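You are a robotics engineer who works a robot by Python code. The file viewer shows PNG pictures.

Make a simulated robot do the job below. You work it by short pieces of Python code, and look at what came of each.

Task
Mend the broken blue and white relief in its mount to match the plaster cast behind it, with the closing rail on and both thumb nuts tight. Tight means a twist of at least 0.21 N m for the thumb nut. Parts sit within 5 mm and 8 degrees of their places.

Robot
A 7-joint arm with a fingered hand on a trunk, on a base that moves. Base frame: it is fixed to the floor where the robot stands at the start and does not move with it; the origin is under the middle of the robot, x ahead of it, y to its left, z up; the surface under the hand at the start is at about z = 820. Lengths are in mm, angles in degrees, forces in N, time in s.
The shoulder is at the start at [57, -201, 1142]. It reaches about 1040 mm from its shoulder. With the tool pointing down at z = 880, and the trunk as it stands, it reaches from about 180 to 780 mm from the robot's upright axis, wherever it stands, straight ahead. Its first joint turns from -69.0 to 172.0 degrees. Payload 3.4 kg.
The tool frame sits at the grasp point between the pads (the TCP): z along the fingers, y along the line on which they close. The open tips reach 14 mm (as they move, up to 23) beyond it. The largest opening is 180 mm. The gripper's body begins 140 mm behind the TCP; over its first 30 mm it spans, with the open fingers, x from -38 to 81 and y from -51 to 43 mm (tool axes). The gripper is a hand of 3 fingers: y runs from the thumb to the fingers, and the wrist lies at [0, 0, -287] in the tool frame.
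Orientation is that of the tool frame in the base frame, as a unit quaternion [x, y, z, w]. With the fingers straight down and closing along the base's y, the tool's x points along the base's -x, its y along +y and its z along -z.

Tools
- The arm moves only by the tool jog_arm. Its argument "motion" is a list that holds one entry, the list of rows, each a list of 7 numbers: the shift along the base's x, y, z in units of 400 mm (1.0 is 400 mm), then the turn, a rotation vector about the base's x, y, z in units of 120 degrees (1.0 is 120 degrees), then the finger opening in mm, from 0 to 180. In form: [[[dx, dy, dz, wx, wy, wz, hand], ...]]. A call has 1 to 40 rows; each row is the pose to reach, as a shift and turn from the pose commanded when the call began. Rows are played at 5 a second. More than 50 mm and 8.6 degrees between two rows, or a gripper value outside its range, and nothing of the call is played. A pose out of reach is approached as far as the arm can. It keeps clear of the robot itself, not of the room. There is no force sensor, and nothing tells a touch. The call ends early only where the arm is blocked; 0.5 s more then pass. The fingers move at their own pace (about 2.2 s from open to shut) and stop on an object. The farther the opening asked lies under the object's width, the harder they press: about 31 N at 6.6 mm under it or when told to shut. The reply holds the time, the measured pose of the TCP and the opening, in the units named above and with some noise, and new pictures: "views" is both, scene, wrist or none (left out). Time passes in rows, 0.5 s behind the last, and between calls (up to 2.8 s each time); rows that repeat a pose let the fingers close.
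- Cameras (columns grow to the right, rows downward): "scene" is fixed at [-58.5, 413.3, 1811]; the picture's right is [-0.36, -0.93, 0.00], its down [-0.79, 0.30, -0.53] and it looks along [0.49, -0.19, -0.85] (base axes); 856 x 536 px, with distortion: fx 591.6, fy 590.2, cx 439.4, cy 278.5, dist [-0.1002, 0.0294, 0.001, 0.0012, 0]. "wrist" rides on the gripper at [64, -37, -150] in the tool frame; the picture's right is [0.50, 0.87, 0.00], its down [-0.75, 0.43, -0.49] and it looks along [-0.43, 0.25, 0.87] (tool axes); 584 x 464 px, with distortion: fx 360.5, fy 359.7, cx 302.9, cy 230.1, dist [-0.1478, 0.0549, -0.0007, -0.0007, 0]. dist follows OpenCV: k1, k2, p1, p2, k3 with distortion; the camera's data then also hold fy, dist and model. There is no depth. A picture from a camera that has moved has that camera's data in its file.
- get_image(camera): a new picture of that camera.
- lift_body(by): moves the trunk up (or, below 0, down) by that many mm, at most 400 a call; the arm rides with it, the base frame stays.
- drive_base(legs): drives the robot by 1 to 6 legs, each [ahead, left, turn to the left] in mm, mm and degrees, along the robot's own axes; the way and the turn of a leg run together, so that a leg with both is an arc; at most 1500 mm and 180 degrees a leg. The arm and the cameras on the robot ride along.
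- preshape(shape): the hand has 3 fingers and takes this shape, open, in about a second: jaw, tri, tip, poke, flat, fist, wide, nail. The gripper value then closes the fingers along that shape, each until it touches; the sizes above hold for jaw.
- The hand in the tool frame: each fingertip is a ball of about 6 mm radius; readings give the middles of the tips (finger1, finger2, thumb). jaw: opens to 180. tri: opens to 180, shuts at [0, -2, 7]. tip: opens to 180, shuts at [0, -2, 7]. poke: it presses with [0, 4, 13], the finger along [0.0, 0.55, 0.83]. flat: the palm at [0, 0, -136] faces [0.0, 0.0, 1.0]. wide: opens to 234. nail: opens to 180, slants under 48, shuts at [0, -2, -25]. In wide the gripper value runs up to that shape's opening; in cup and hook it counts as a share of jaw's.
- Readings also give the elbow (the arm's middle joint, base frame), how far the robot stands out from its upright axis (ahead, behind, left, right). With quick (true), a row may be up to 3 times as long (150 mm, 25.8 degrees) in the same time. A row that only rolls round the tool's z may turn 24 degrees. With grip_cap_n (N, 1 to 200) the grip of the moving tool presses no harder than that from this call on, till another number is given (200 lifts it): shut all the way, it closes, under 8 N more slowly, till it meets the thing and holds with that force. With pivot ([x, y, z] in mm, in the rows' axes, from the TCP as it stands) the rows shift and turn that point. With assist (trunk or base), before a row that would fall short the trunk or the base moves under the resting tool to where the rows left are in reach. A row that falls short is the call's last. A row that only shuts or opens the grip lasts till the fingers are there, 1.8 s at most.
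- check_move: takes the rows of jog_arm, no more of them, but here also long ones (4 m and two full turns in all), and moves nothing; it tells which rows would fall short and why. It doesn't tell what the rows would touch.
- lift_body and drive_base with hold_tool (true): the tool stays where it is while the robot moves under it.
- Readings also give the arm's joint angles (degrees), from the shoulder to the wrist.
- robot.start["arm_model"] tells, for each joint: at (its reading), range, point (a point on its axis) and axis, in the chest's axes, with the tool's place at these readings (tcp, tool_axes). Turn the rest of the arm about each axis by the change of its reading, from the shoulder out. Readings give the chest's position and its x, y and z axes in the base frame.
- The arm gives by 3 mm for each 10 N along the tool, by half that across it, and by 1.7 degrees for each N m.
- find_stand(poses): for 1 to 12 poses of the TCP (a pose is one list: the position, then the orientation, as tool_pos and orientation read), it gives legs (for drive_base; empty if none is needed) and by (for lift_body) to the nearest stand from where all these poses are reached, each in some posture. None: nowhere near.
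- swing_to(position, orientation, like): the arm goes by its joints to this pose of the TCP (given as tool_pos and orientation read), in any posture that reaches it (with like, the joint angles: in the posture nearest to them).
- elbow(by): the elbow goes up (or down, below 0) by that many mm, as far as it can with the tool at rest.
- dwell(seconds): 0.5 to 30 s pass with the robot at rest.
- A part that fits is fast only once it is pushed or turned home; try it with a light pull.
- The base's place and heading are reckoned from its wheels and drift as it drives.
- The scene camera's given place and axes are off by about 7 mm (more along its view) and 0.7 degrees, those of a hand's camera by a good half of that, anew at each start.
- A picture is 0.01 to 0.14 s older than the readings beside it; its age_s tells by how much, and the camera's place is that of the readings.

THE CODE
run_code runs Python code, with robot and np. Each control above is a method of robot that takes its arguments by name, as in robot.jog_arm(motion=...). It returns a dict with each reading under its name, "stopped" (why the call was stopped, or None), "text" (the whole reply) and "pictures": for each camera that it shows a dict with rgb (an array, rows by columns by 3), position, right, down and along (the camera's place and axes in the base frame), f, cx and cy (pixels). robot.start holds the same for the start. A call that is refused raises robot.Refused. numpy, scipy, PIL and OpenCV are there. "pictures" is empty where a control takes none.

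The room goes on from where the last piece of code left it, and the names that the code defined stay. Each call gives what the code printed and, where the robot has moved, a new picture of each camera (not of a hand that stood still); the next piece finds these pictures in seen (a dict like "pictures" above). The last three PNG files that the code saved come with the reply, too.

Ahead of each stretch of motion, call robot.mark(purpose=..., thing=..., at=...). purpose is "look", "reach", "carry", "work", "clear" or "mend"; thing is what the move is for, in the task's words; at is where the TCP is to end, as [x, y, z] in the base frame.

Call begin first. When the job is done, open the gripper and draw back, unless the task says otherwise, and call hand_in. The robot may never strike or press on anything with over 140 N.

Request:
begin()

```text
The code runs in /workdir/runs/start0.
time_s: 0.0
tool_pos: [443.5, -15.5, 1076.2]
orientation: [0.0, 1.0, 0.0, 0.0]
width: 179.7
shape: jaw
fingertips: [[83.1, 47.8, 7.0], [-83.4, 48.1, 7.3], [0.6, -95.3, 7.0]]
joint angles: [104.3, 25.2, -59.2, 120.1, 114.3, -115.1, 12.1]
elbow: [412.4, -340.8, 1201.4]
trunk travel left (down, up): [-250.0, 292.0]
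robot x, y, heading: [-1.8, -3.9, -0.2]
stands out: [536.0, 255.0, 237.0, 421.0]
chest position: [40.9, -4.6, 1143.4]
chest axes: [[0.9919, 0.0004, -0.1272], [0.0, 1.0, 0.0029], [0.1272, -0.0029, 0.9919]]
at 0 s; pictures: scene, wrist
```

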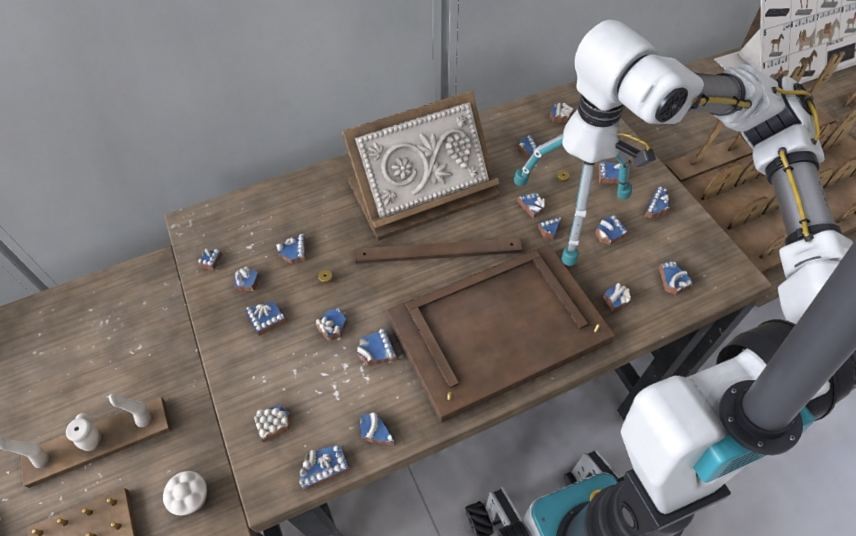

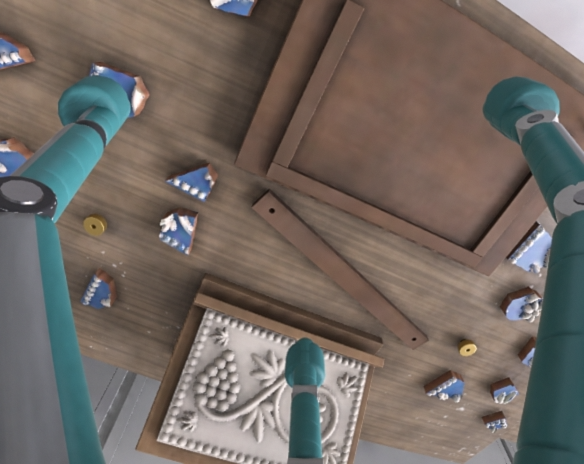

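```python
import cv2, json, os, time
from PIL import Image
print(robot.start.keys())
print({k:v for k,v in robot.start.items() if k not in ('pictures','text')})
for k,p in robot.start['pictures'].items():
    print(k,{a:b for a,b in p.items() if a!='rgb'})
S0=robot.start['pictures']['scene']; W0=robot.start['pictures']['wrist']
Image.fromarray(S0['rgb']).save('s0.png'); Image.fromarray(W0['rgb']).save('w0.png')
def up(img,box,s,name):
    x0,y0,x1,y1=box
    c=cv2.resize(img[y0:y1,x0:x1],None,fx=s,fy=s,interpolation=cv2.INTER_CUBIC)
    Image.fromarray(c).save(name)
up(S0['rgb'],(180,210,430,500),4,'a.png')
up(S0['rgb'],(480,80,730,330),4,'b.png')
up(S0['rgb'],(330,80,630,430),4,'c.png')
print(os.getcwd())
```

```text
dict_keys(['stopped', 'text', 'time_s', 'tool_pos', 'orientation', 'width', 'shape', 'fingertips', 'joint angles', 'elbow', 'trunk travel left (down, up)', 'robot x, y, heading', 'stands out', 'chest position', 'chest axes', 'pictures', 'arm_model'])
{'stopped': None, 'time_s': 0.0, 'tool_pos': [443.5, -15.5, 1076.2], 'orientation': [0.0, 1.0, 0.0, 0.0], 'width': 179.7, 'shape': 'jaw', 'fingertips': [[83.1, 47.8, 7.0], [-83.4, 48.1, 7.3], [0.6, -95.3, 7.0]], 'joint angles': [104.3, 25.2, -59.2, 120.1, 114.3, -115.1, 12.1], 'elbow': [412.4, -340.8, 1201.4], 'trunk travel left (down, up)': [-250.0, 292.0], 'robot x, y, heading': [-1.8, -3.9, -0.2], 'stands out': [536.0, 255.0, 237.0, 421.0], 'chest position': [40.9, -4.6, 1143.4], 'chest axes': [[0.9919, 0.0004, -0.1272], [0.0, 1.0, 0.0029], [0.1272, -0.0029, 0.9919]], 'arm_model': {'at': [104.31, 25.23, -59.23, 120.07, 114.33, -115.12, 12.08], 'range': [[-66.0, 170.0], [-23.0, 147.0], [-147.0, 147.0], [2.0, 144.0], [-164.0, 164.0], [-115.0, 115.0], [-172.0, 172.0]], 'point': [[15.7, -122.7, 0.6], [15.7, -197.6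, 0.8], [116.7, -246.8, 27.1], [359.9, -336.5, 107.3], [360.3, -234.9, 167.6], [366.0, -6.7, 270.6], [373.2, -7.0, 216.1]], 'axis': [[-0.0004, -1.0, 0.0029], [0.2507, -0.0029, -0.9681], [0.8756, -0.4259, 0.228], [-0.4267, -0.4604, 0.7785], [-0.2426, 0.8875, 0.3919], [0.9697, 0.2094, 0.1261], [0.13, -0.005, -0.9915]], 'slides': [False, False, False, False, False, False, False], 'tcp': [403.4, -8.1, -14.2], 'tool_axes': [[-0.9915, -0.0002, -0.13], [0.0005, 1.0, -0.005], [0.13, -0.005, -0.9915]]}}
scene {'position': array([ -58.5,  413.3, 1811. ]), 'right': array([-0.3589, -0.9334,  0.    ]), 'down': array([-0.7915,  0.3043, -0.5301]), 'along': array([ 0.4948, -0.1902, -0.8479]), 'f': 591.6, 'cx': 439.4, 'cy': 278.5, 'fy': 590.2, 'dist': array([-0.1002,  0.0294,  0.001 ,  0.0012,  0.    ]), 'model': 'radial', 'age_s': 0.019}
wrist {'position': array([ 379.6,  -51.9, 1227.2]), 'right': array([-0.5   ,  0.8659,  0.0016]), 'down': array([0.7543, 0.4347, 0.492 ]), 'along': array([ 0.4253,  0.2472, -0.8706]), 'f': 360.5, 'cx': 302.9, 'cy': 230.1, 'fy': 359.7, 'dist': array([-0.1478,  0.0549, -0.0007, -0.0007,  0.    ]), 'model': 'radial', 'age_s': 0.033}
/workdir/runs/start0
at 0 s; pictures: a.png, b.png, c.png
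```

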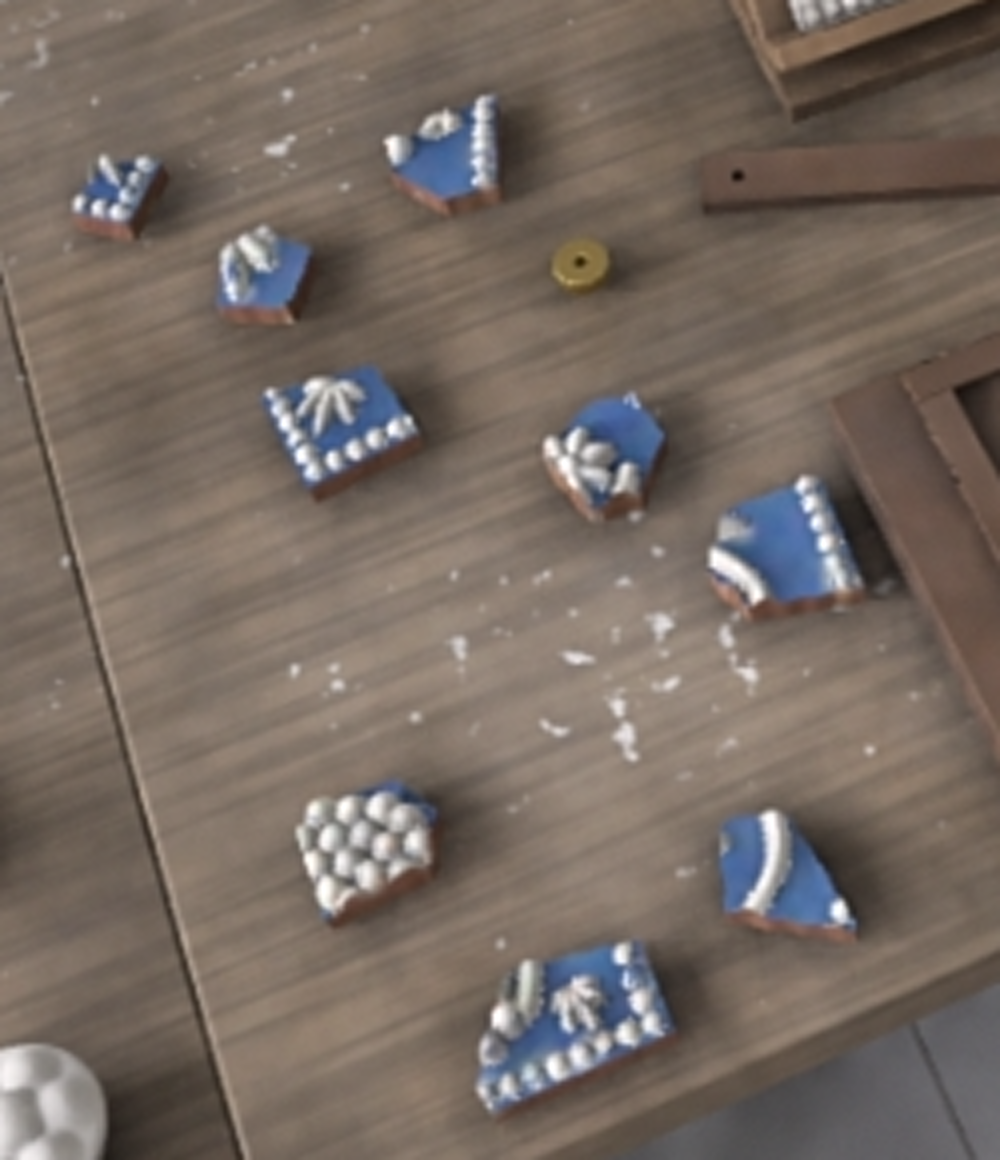

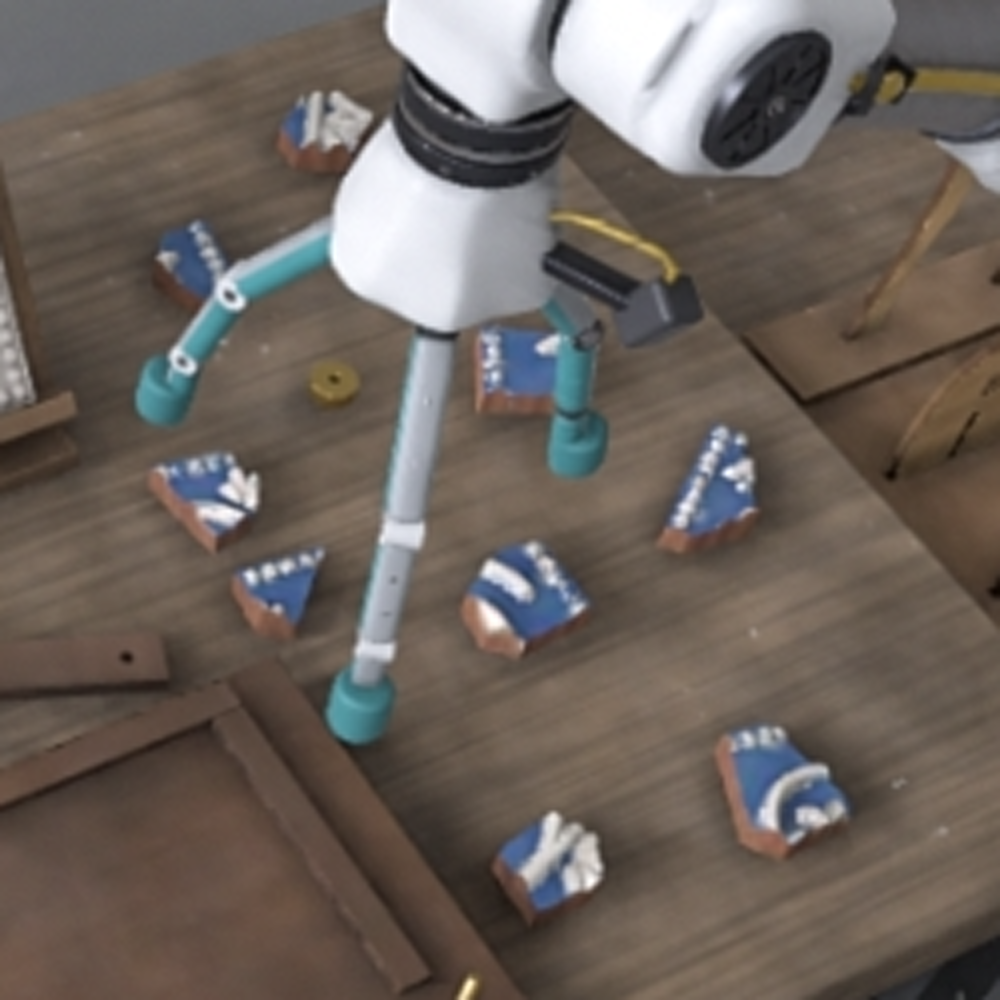

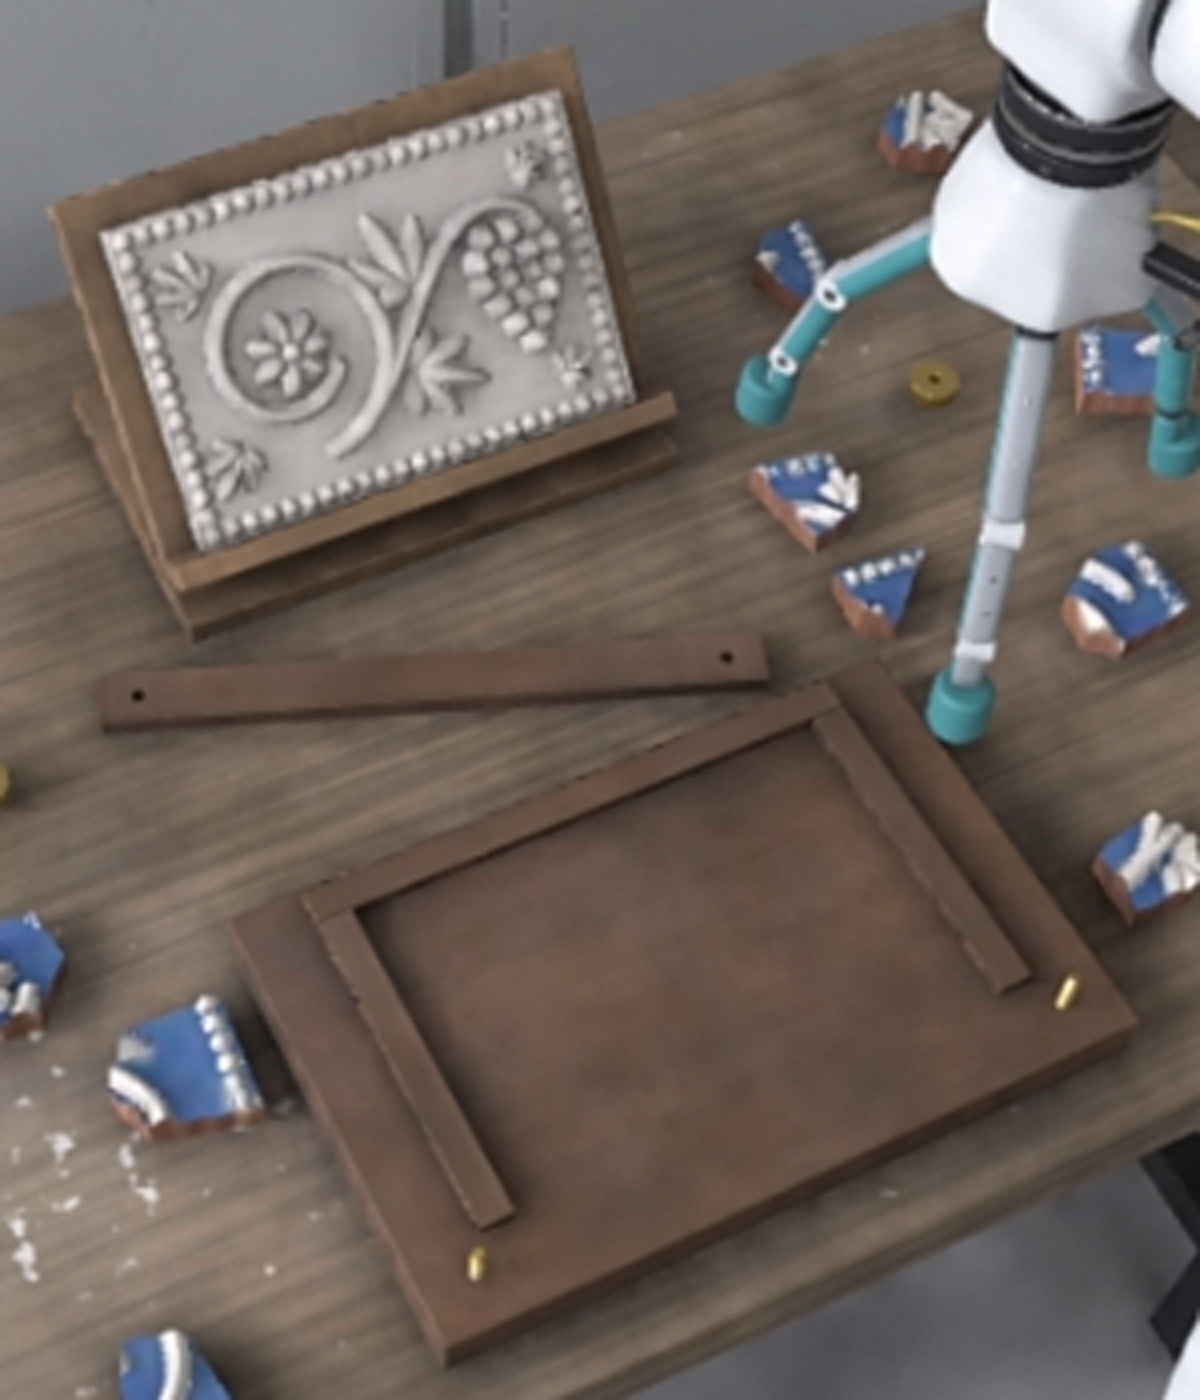

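```python
from scipy.spatial.transform import Rotation as Rot
def camK(p): return np.array([[p['f'],0,p['cx']],[0,p['fy'],p['cy']],[0,0,1.]])
def camR(p):
    M=np.array([p['right'],p['down'],p['along']],float)
    U,_,Vt=np.linalg.svd(M); return U@Vt
def proj(p,X):
    X=np.asarray(X,float); sh=X.shape[:-1]
    Y=(X.reshape(-1,3)-p['position'])@camR(p).T
    z=np.maximum(Y[:,2],1e-6)
    x=Y[:,0]/z; y=Y[:,1]/z
    k1,k2,p1,p2,k3=p['dist']; r2=x*x+y*y
    d=1+k1*r2+k2*r2*r2+k3*r2**3
    xd=x*d+2*p1*x*y+p2*(r2+2*x*x); yd=y*d+p1*(r2+2*y*y)+2*p2*x*y
    return np.stack([p['f']*xd+p['cx'],p['fy']*yd+p['cy']],-1).reshape(sh+(2,))
def ray(p,uv):
    uv=np.asarray(uv,float); sh=uv.shape[:-1]
    n=cv2.undistortPointsIter(uv.reshape(-1,1,2),camK(p),np.array(p['dist'],float),None,None,(3,50,1e-10)).reshape(-1,2)
    d=np.c_[n,np.ones(len(n))]@camR(p)
    return (d/np.linalg.norm(d,axis=1,keepdims=True)).reshape(sh+(3,))
def unproj(p,uv,z):
    d=ray(p,uv); t=(z-p['position'][2])/d[...,2]
    return p['position']+d*t[...,None]
def topview(p,xr,yr,z,s,img=None):
    # picture up = +x, right = -y
    xs=np.arange(xr[1],xr[0],-1/s); ys=np.arange(yr[1],yr[0],-1/s)
    X,Y=np.meshgrid(xs,ys,indexing='ij')
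    uv=proj(p,np.stack([X,Y,np.full_like(X,z)],-1)).astype(np.float32)
    return cv2.remap(p['rgb'] if img is None else img,uv[...,0],uv[...,1],cv2.INTER_CUBIC)
def grid(im,xr,yr,s,step=50,col=(255,255,0)):
    im=im.copy()
    for x in np.arange(np.ceil(xr[0]/step)*step,xr[1],step):
        r=int(round((xr[1]-x)*s)); cv2.line(im,(0,r),(12,r),col,1); cv2.putText(im,str(int(x)),(14,r+4),0,0.4,col,1)
        for y in np.arange(np.ceil(yr[0]/step)*step,yr[1],step):
            c=int(round((yr[1]-y)*s)); cv2.drawMarker(im,(c,r),col,cv2.MARKER_CROSS,5,1)
    for y in np.arange(np.ceil(yr[0]/step)*step,yr[1],step):
        c=int(round((yr[1]-y)*s)); cv2.line(im,(c,0),(c,12),col,1); cv2.putText(im,str(int(y)),(c-12,24),0,0.4,col,1)
    return im
def save(im,n): Image.fromarray(np.clip(im,0,255).astype(np.uint8)).save(n)
def avg(cam,n=8):
    ps=[robot.get_image(camera=cam) for _ in range(n)]
    q=[r['pictures'][cam] for r in ps]
    o=dict(q[0]); o['rgb']=np.round(np.mean([a['rgb'].astype(float) for a in q],0)).astype(np.uint8)
    for k in ('position','right','down','along'): o[k]=np.mean([a[k] for a in q],0)
    return o,ps
SA,ps=avg('scene',8); print(ps[0]['text']); print(ps[-1]['text'])
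WA,ps=avg('wrist',8)
for r in ps: print(r['pictures']['wrist']['position'],r['pictures']['wrist']['along'], r.get('tool_pos'), r.get('time_s'))
xr=(220,900); yr=(-500,600)
save(grid(topview(SA,xr,yr,820,1.5),xr,yr,1.5),'a.png')
save(grid(topview(WA,xr,yr,820,1.5),xr,yr,1.5),'b.png')
```

```text
taken
taken
[ 379.6  -51.9 1227.2] [ 0.4253  0.2472 -0.8706] None None
[ 379.6  -51.9 1227.2] [ 0.4253  0.2472 -0.8706] None None
[ 379.6  -51.9 1227.2] [ 0.4253  0.2472 -0.8706] None None
[ 379.6  -51.9 1227.2] [ 0.4253  0.2472 -0.8706] None None
[ 379.6  -51.9 1227.2] [ 0.4253  0.2472 -0.8706] None None
[ 379.6  -51.9 1227.2] [ 0.4253  0.2472 -0.8706] None None
[ 379.6  -51.9 1227.2] [ 0.4253  0.2472 -0.8706] None None
[ 379.6  -51.9 1227.2] [ 0.4253  0.2472 -0.8706] None None
at 0 s; pictures: a.png, b.png
```

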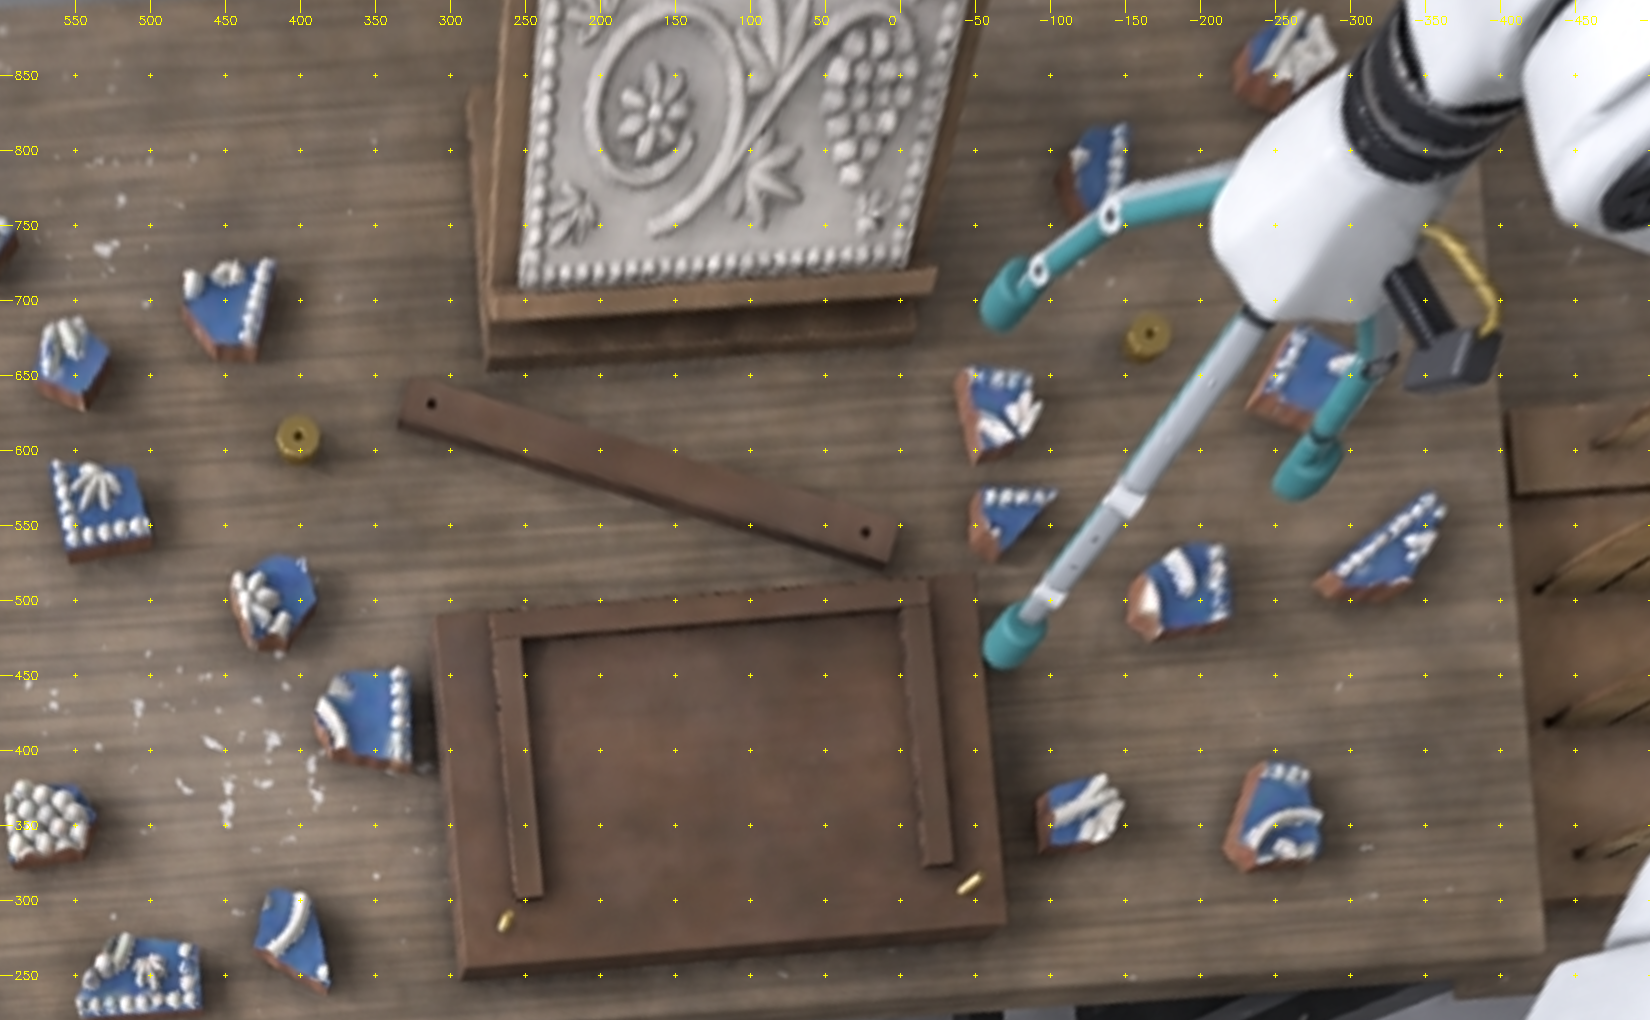

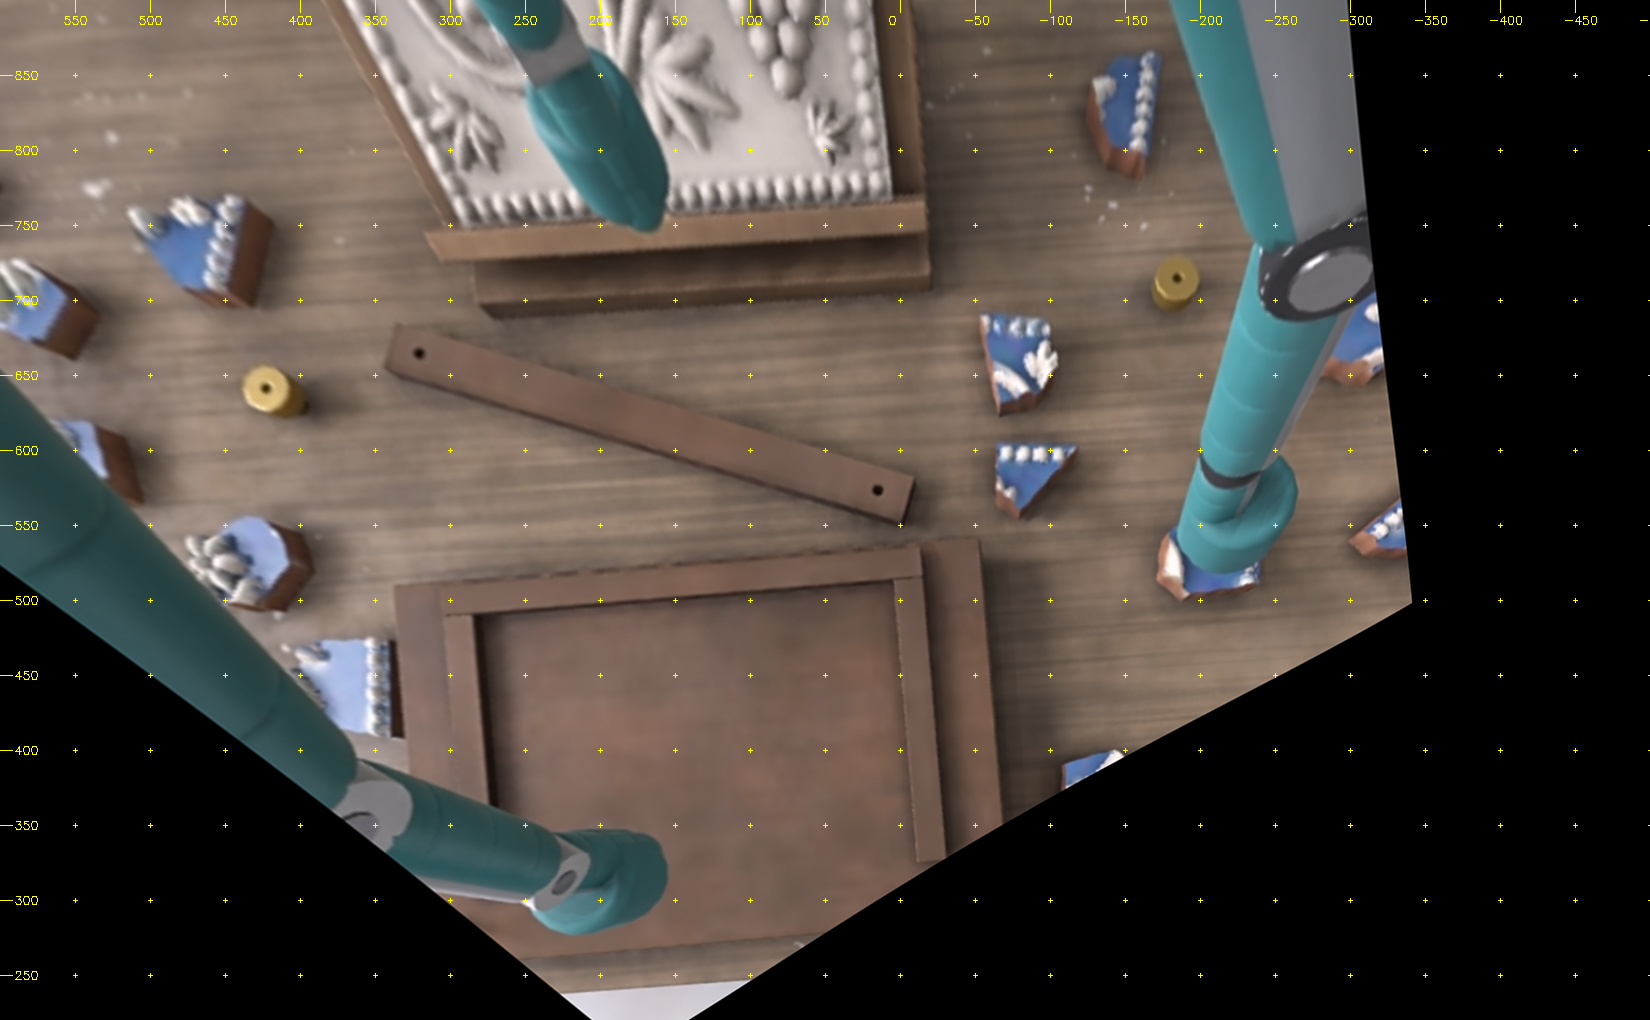

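```python
def zoom(img,box,s,name=None,step=10,pts=None):
    x0,y0,x1,y1=box
    M=np.array([[s,0,-x0*s],[0,s,-y0*s]],float)
    c=cv2.warpAffine(img,M,(int((x1-x0)*s),int((y1-y0)*s)),flags=cv2.INTER_CUBIC)
    if step:
        for x in range(int(np.ceil(x0/step)*step),x1,step):
            cv2.line(c,(int((x-x0)*s),0),(int((x-x0)*s),6),(255,255,0),1)
            if x%(2*step)==0: cv2.putText(c,str(x),(int((x-x0)*s)-12,18),0,0.4,(255,255,0),1)
        for y in range(int(np.ceil(y0/step)*step),y1,step):
            cv2.line(c,(0,int((y-y0)*s)),(6,int((y-y0)*s)),(255,255,0),1)
            if y%(2*step)==0: cv2.putText(c,str(y),(8,int((y-y0)*s)+4),0,0.4,(255,255,0),1)
    if pts is not None:
        for q in pts: cv2.drawMarker(c,(int(round((q[0]-x0)*s)),int(round((q[1]-y0)*s))),(255,0,0),cv2.MARKER_CROSS,9,1)
    if name: save(c,name)
    return c
SA,_=avg('scene',24); WA,_=avg('wrist',16)
zoom(SA['rgb'],(335,80,510,245),7,'a.png')
zoom(WA['rgb'],(0,0,584,464),2.5,'b.png',step=20)
zoom(SA['rgb'],(310,220,630,430),5,'c.png');
```

```text
at 0 s; pictures: a.png, b.png, c.png
```

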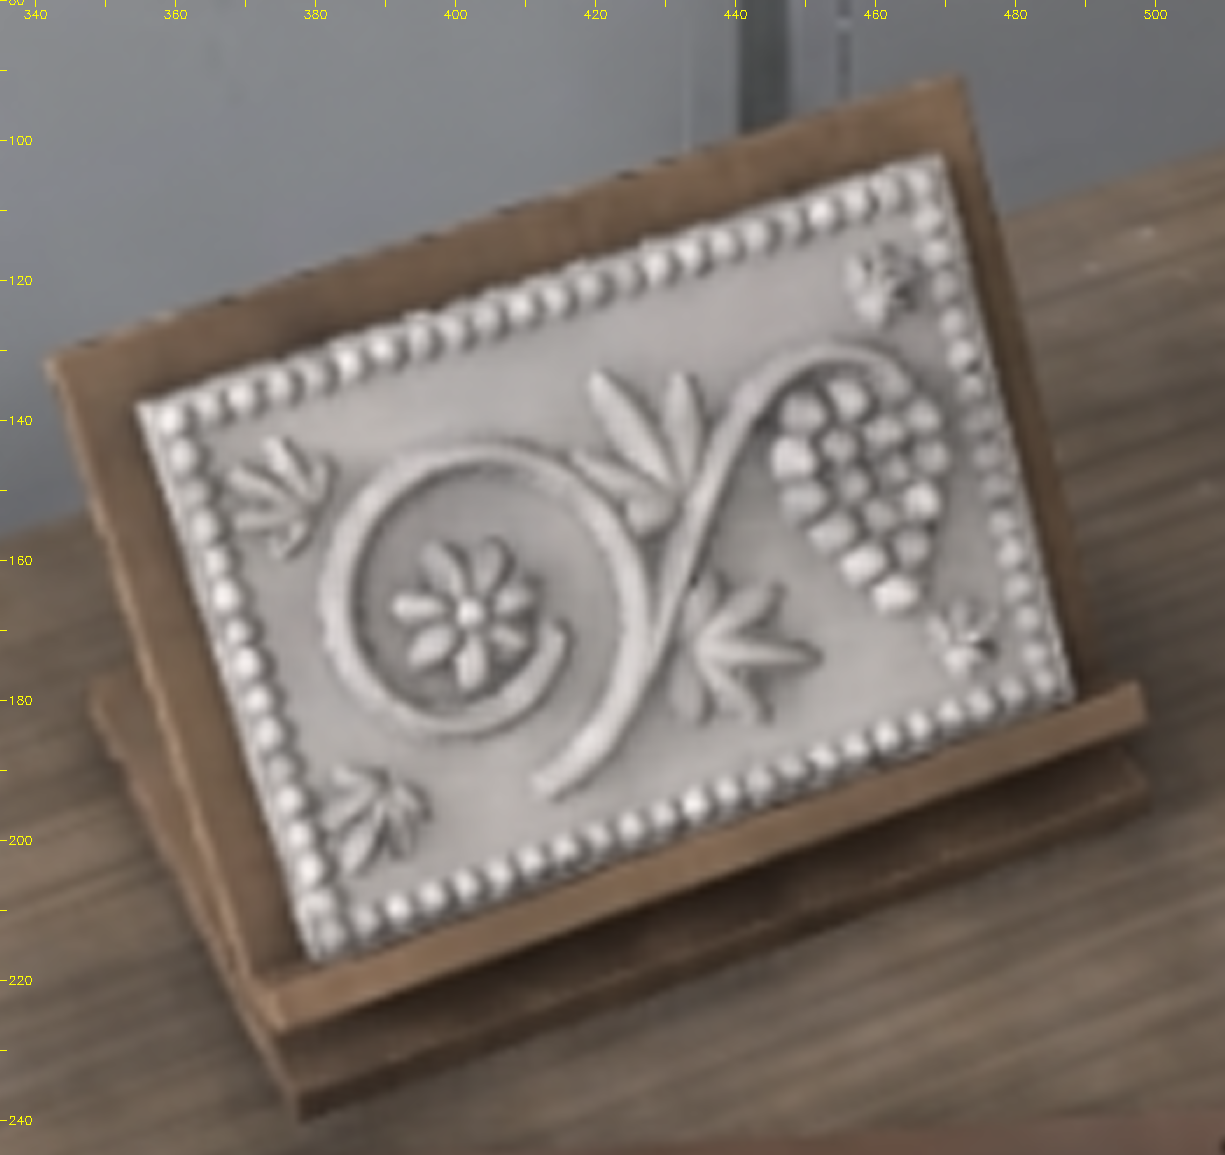

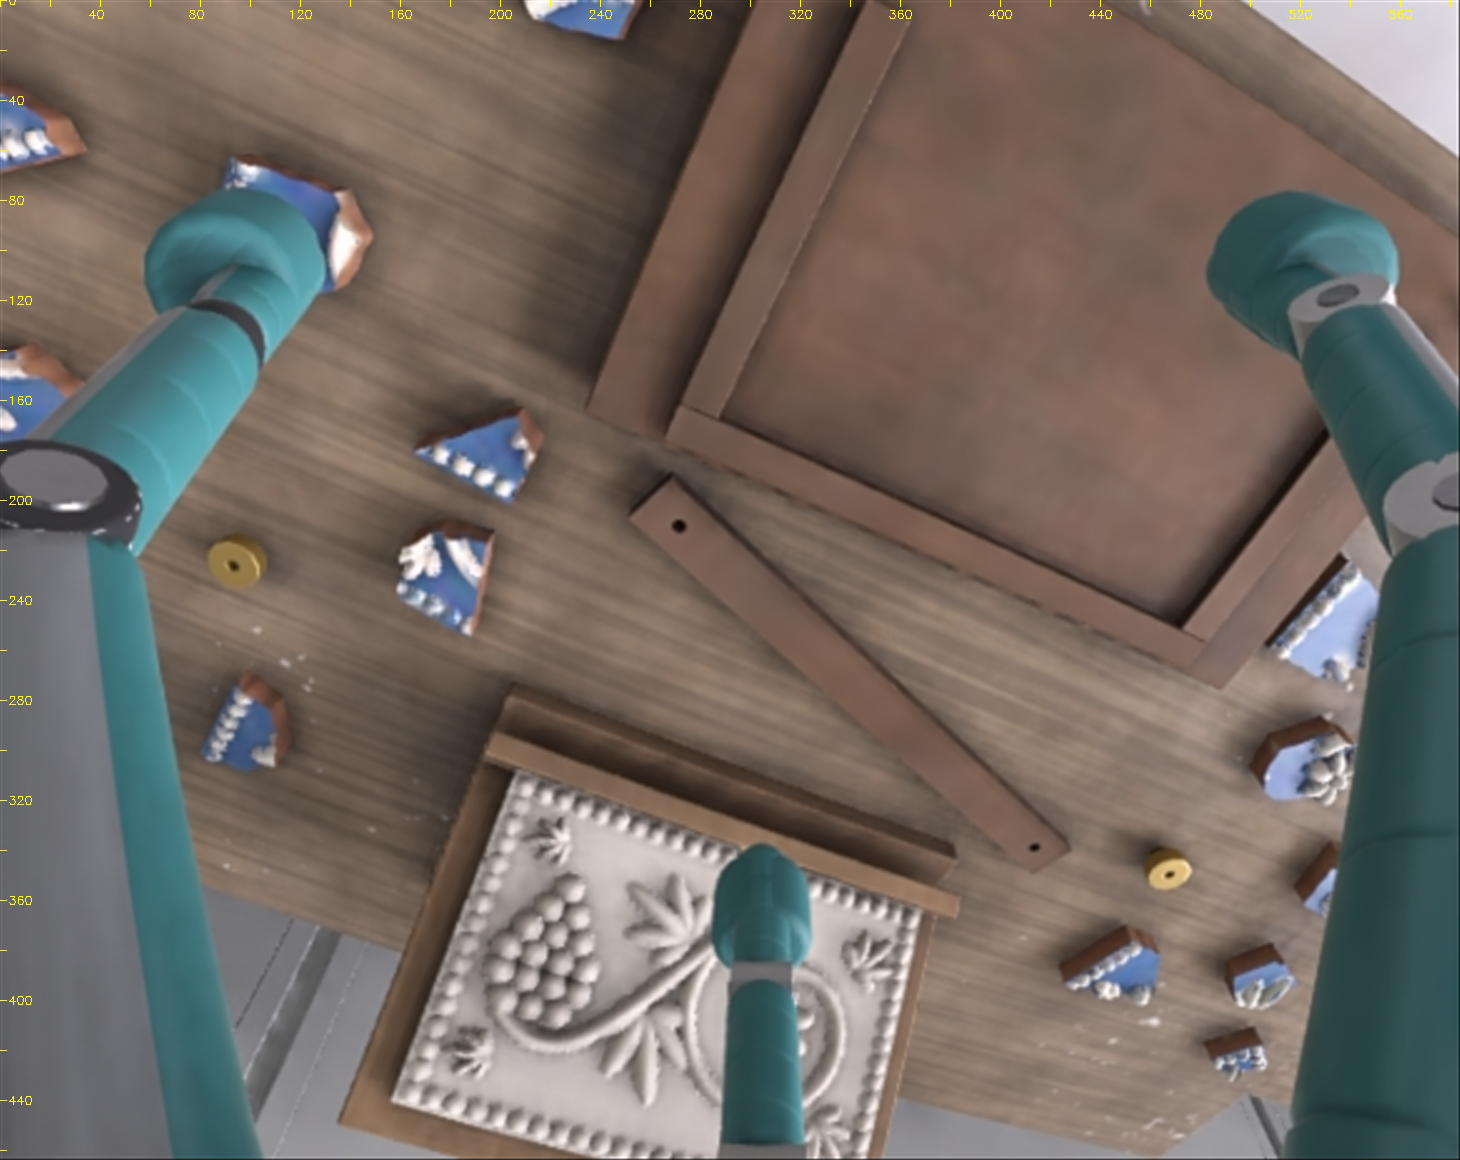

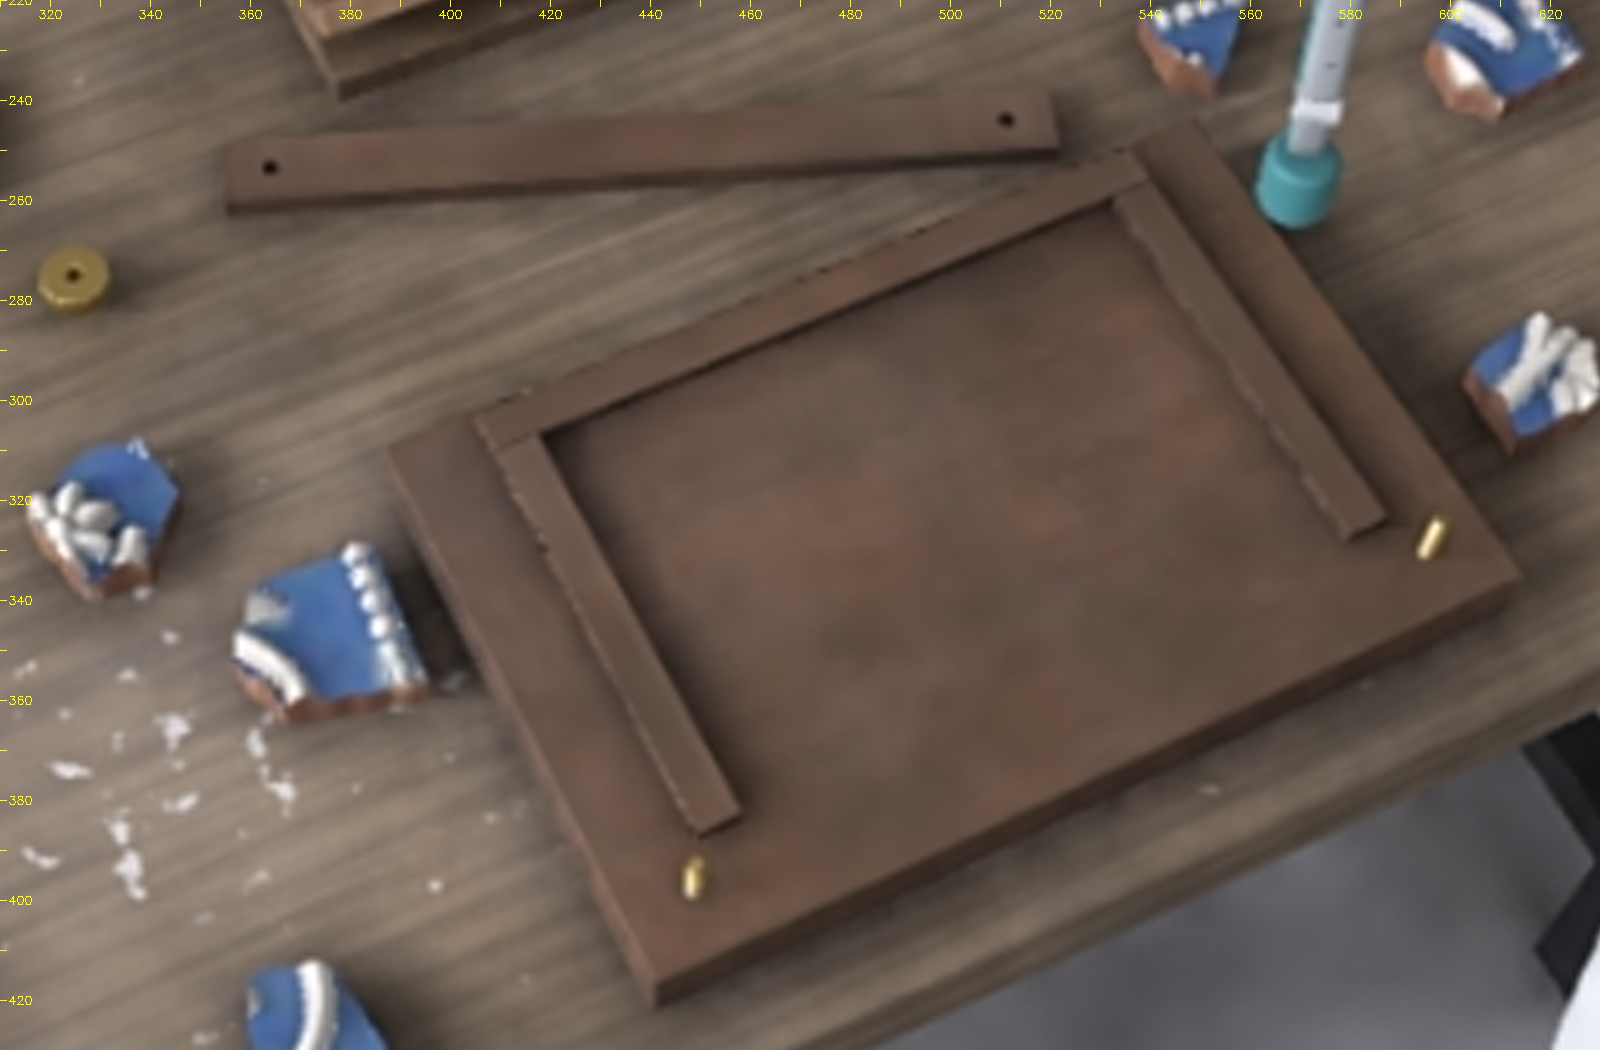

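```python
from scipy.optimize import least_squares
M={'holeL':((364.0,253.4),(413.6,338.8)),'holeR':((511.2,244.0),(271.6,210.0)),'nutL':((324.6,275.0),(467.6,349.6)),'nutR':((563.6,174.4),(93.6,226.4)),
'mFL':((387.2,310.0),(488.8,275.2)),'mFR':((548.6,243.2),(234.4,162.8)),'inL':((418.2,306.4),(473.2,250.8)),'inR':((532.8,259.4),(288.8,167.6)),
'castTR':((469.4,101.9),(156.4,440.4)),'easTR':((472.6,90.3),(135.6,448.8))}
def tri(cams,uvs):
    A=np.zeros((3,3));b=np.zeros(3)
    for p,uv in zip(cams,uvs):
        d=ray(p,np.array(uv,float)); P=np.eye(3)-np.outer(d,d); A+=P; b+=P@p['position']
    return np.linalg.solve(A,b)
for k,(a,b) in M.items():
    X=tri([SA,WA],[a,b]); print(k,X.round(1),(proj(SA,X)-a).round(1),(proj(WA,X)-b).round(1))
def adj(p,v):
    o=dict(p); R=camR(p); R2=R@Rot.from_rotvec(np.radians(v[3:6])).as_matrix().T
    o['position']=p['position']+v[:3]; o['right'],o['down'],o['along']=R2; return o
def res(v):
    s=adj(SA,v[:6]); w=adj(WA,v[6:12]); r=[]
    Xs={}
    for k,(a,b) in M.items():
        X=tri([s,w],[a,b]); Xs[k]=X; r+=list((proj(s,X)-a)/0.4)+list((proj(w,X)-b)/0.4)
    for a,b in (('holeL','holeR'),('nutL','nutR'),('mFL','mFR'),('inL','inR')): r.append((Xs[a][2]-Xs[b][2])/0.5)
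    r.append((Xs['nutL'][2]-Xs['holeL'][2])/4)
    r+=list(v[:3]/7)+list(v[3:6]/0.6)+list(v[6:9]/3)+list(v[9:12]/0.35)
    res.X=Xs
    return np.array(r)
o=least_squares(res,np.zeros(12)); print(o.x.round(2),o.cost); res(o.x)
for k,X in res.X.items(): print(k,X.round(1))
S1=adj(SA,o.x[:6]); W1=adj(WA,o.x[6:])
```

```text
holeL [646.6 311.8 821.8] [-2.  -6.4] [ 3.3 -8. ]
holeR [570.9  15.3 798.8] [-2.7 -4.6] [ 2.2 -8.3]
nutL [618.8 401.8 830.2] [-2.2 -6.3] [ 2.9 -7.7]
nutR [ 697.6 -178.1  817.5] [-0.2 -6.8] [ 7.9 -8.7]
mFL [491.7 313.3 837.9] [-2.9 -5.1] [ 2.2 -7.7]
mFR [537.3 -55.3 804.6] [-2.6 -3. ] [ 0.7 -6.9]
inL [472.1 257.7 846.5] [-2.8 -4.5] [ 1.9 -7.5]
inR [502.4   2.2 824. ] [-3.1 -3.5] [ 1.  -8.1]
castTR [ 802.4   11.2 1000.4] [ 2.7 -6.9] [11.1 -8.8]
easTR [ 824.5   -5.5 1006.9] [ 3.  -6.4] [11.2 -8.1]
[ 2.69 -6.96  6.76 -0.29 -0.71  0.02 -0.49  1.28 -1.24 -0.43  0.41 -0.09] 12.23376157737329
holeL [648.  300.6 833.7]
holeR [562.1  10.4 833.3]
nutL [621.5 389.9 840. ]
nutR [ 692.2 -178.5  840.1]
mFL [494.  300.2 852.4]
mFR [523.5 -53.7 853.1]
inL [473.9 244.8 863.3]
inR [494.8  -1.7 862.6]
castTR [819.7   3.7 999.5]
easTR [ 845.2  -13.7 1004.4]
at 0 s; pictures: none, as the robot has not moved
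```

```python
# cast rectification by homography (undistorted points)
def undist(p,uv):
    return cv2.undistortPointsIter(np.array(uv,float).reshape(-1,1,2),camK(p),np.array(p['dist'],float),None,None,(3,50,1e-10)).reshape(-1,2)
def rect_plane(p,uv4,pts4,W,H,s,m=10):
    Hm,_=cv2.findHomography(np.array(pts4,float),undist(p,uv4))
    U,V=np.meshgrid(np.arange(-m,W+m,1/s),np.arange(-m,H+m,1/s))
    n=cv2.perspectiveTransform(np.stack([U,V],-1).reshape(-1,1,2),Hm).reshape(-1,2)
    X=np.c_[n,np.ones(len(n))]@camR(p)+p['position']
    uv=proj(p,X).reshape(U.shape+(2,)).astype(np.float32)
    return cv2.remap(p['rgb'],uv[...,0],uv[...,1],cv2.INTER_CUBIC)
cc=[(335+135/7,80+403/7),(469.4,101.9),(335+1079/7,80+703/7),(335+312/7,80+965/7)]
CAST=rect_plane(SA,cc,[(0,0),(245,0),(245,175),(0,175)],245,175,4)
save(CAST,'a.png')
shard_px={'A':(209,258),'B':(246,278),'C':(291,249),'D':(265,317),'E':(331,323),'F':(376,347),'G':(272,421),'H':(375,428),'I':(323,466),
'J':(562,111),'K':(529,145),'L':(531,204),'M':(550,227),'N':(610,171),'O':(611,229),'P':(657,202),'Q':(675,276),'R':(617,295)}
tiles=[]
for k,uv in shard_px.items():
    c=unproj(S1,np.array(uv,float),840)
    t=topview(S1,(c[0]-50,c[0]+50),(c[1]-50,c[1]+50),840,3.2)[:320,:320].copy()
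    cv2.putText(t,f"{k} {c[0]:.0f},{c[1]:.0f}",(5,18),0,0.6,(255,255,0),1); tiles.append(t)
save(np.vstack([np.hstack(tiles[i*6:i*6+6]) for i in range(3)]),'b.png')
```

```text
at 0 s; pictures: a.png, b.png
```

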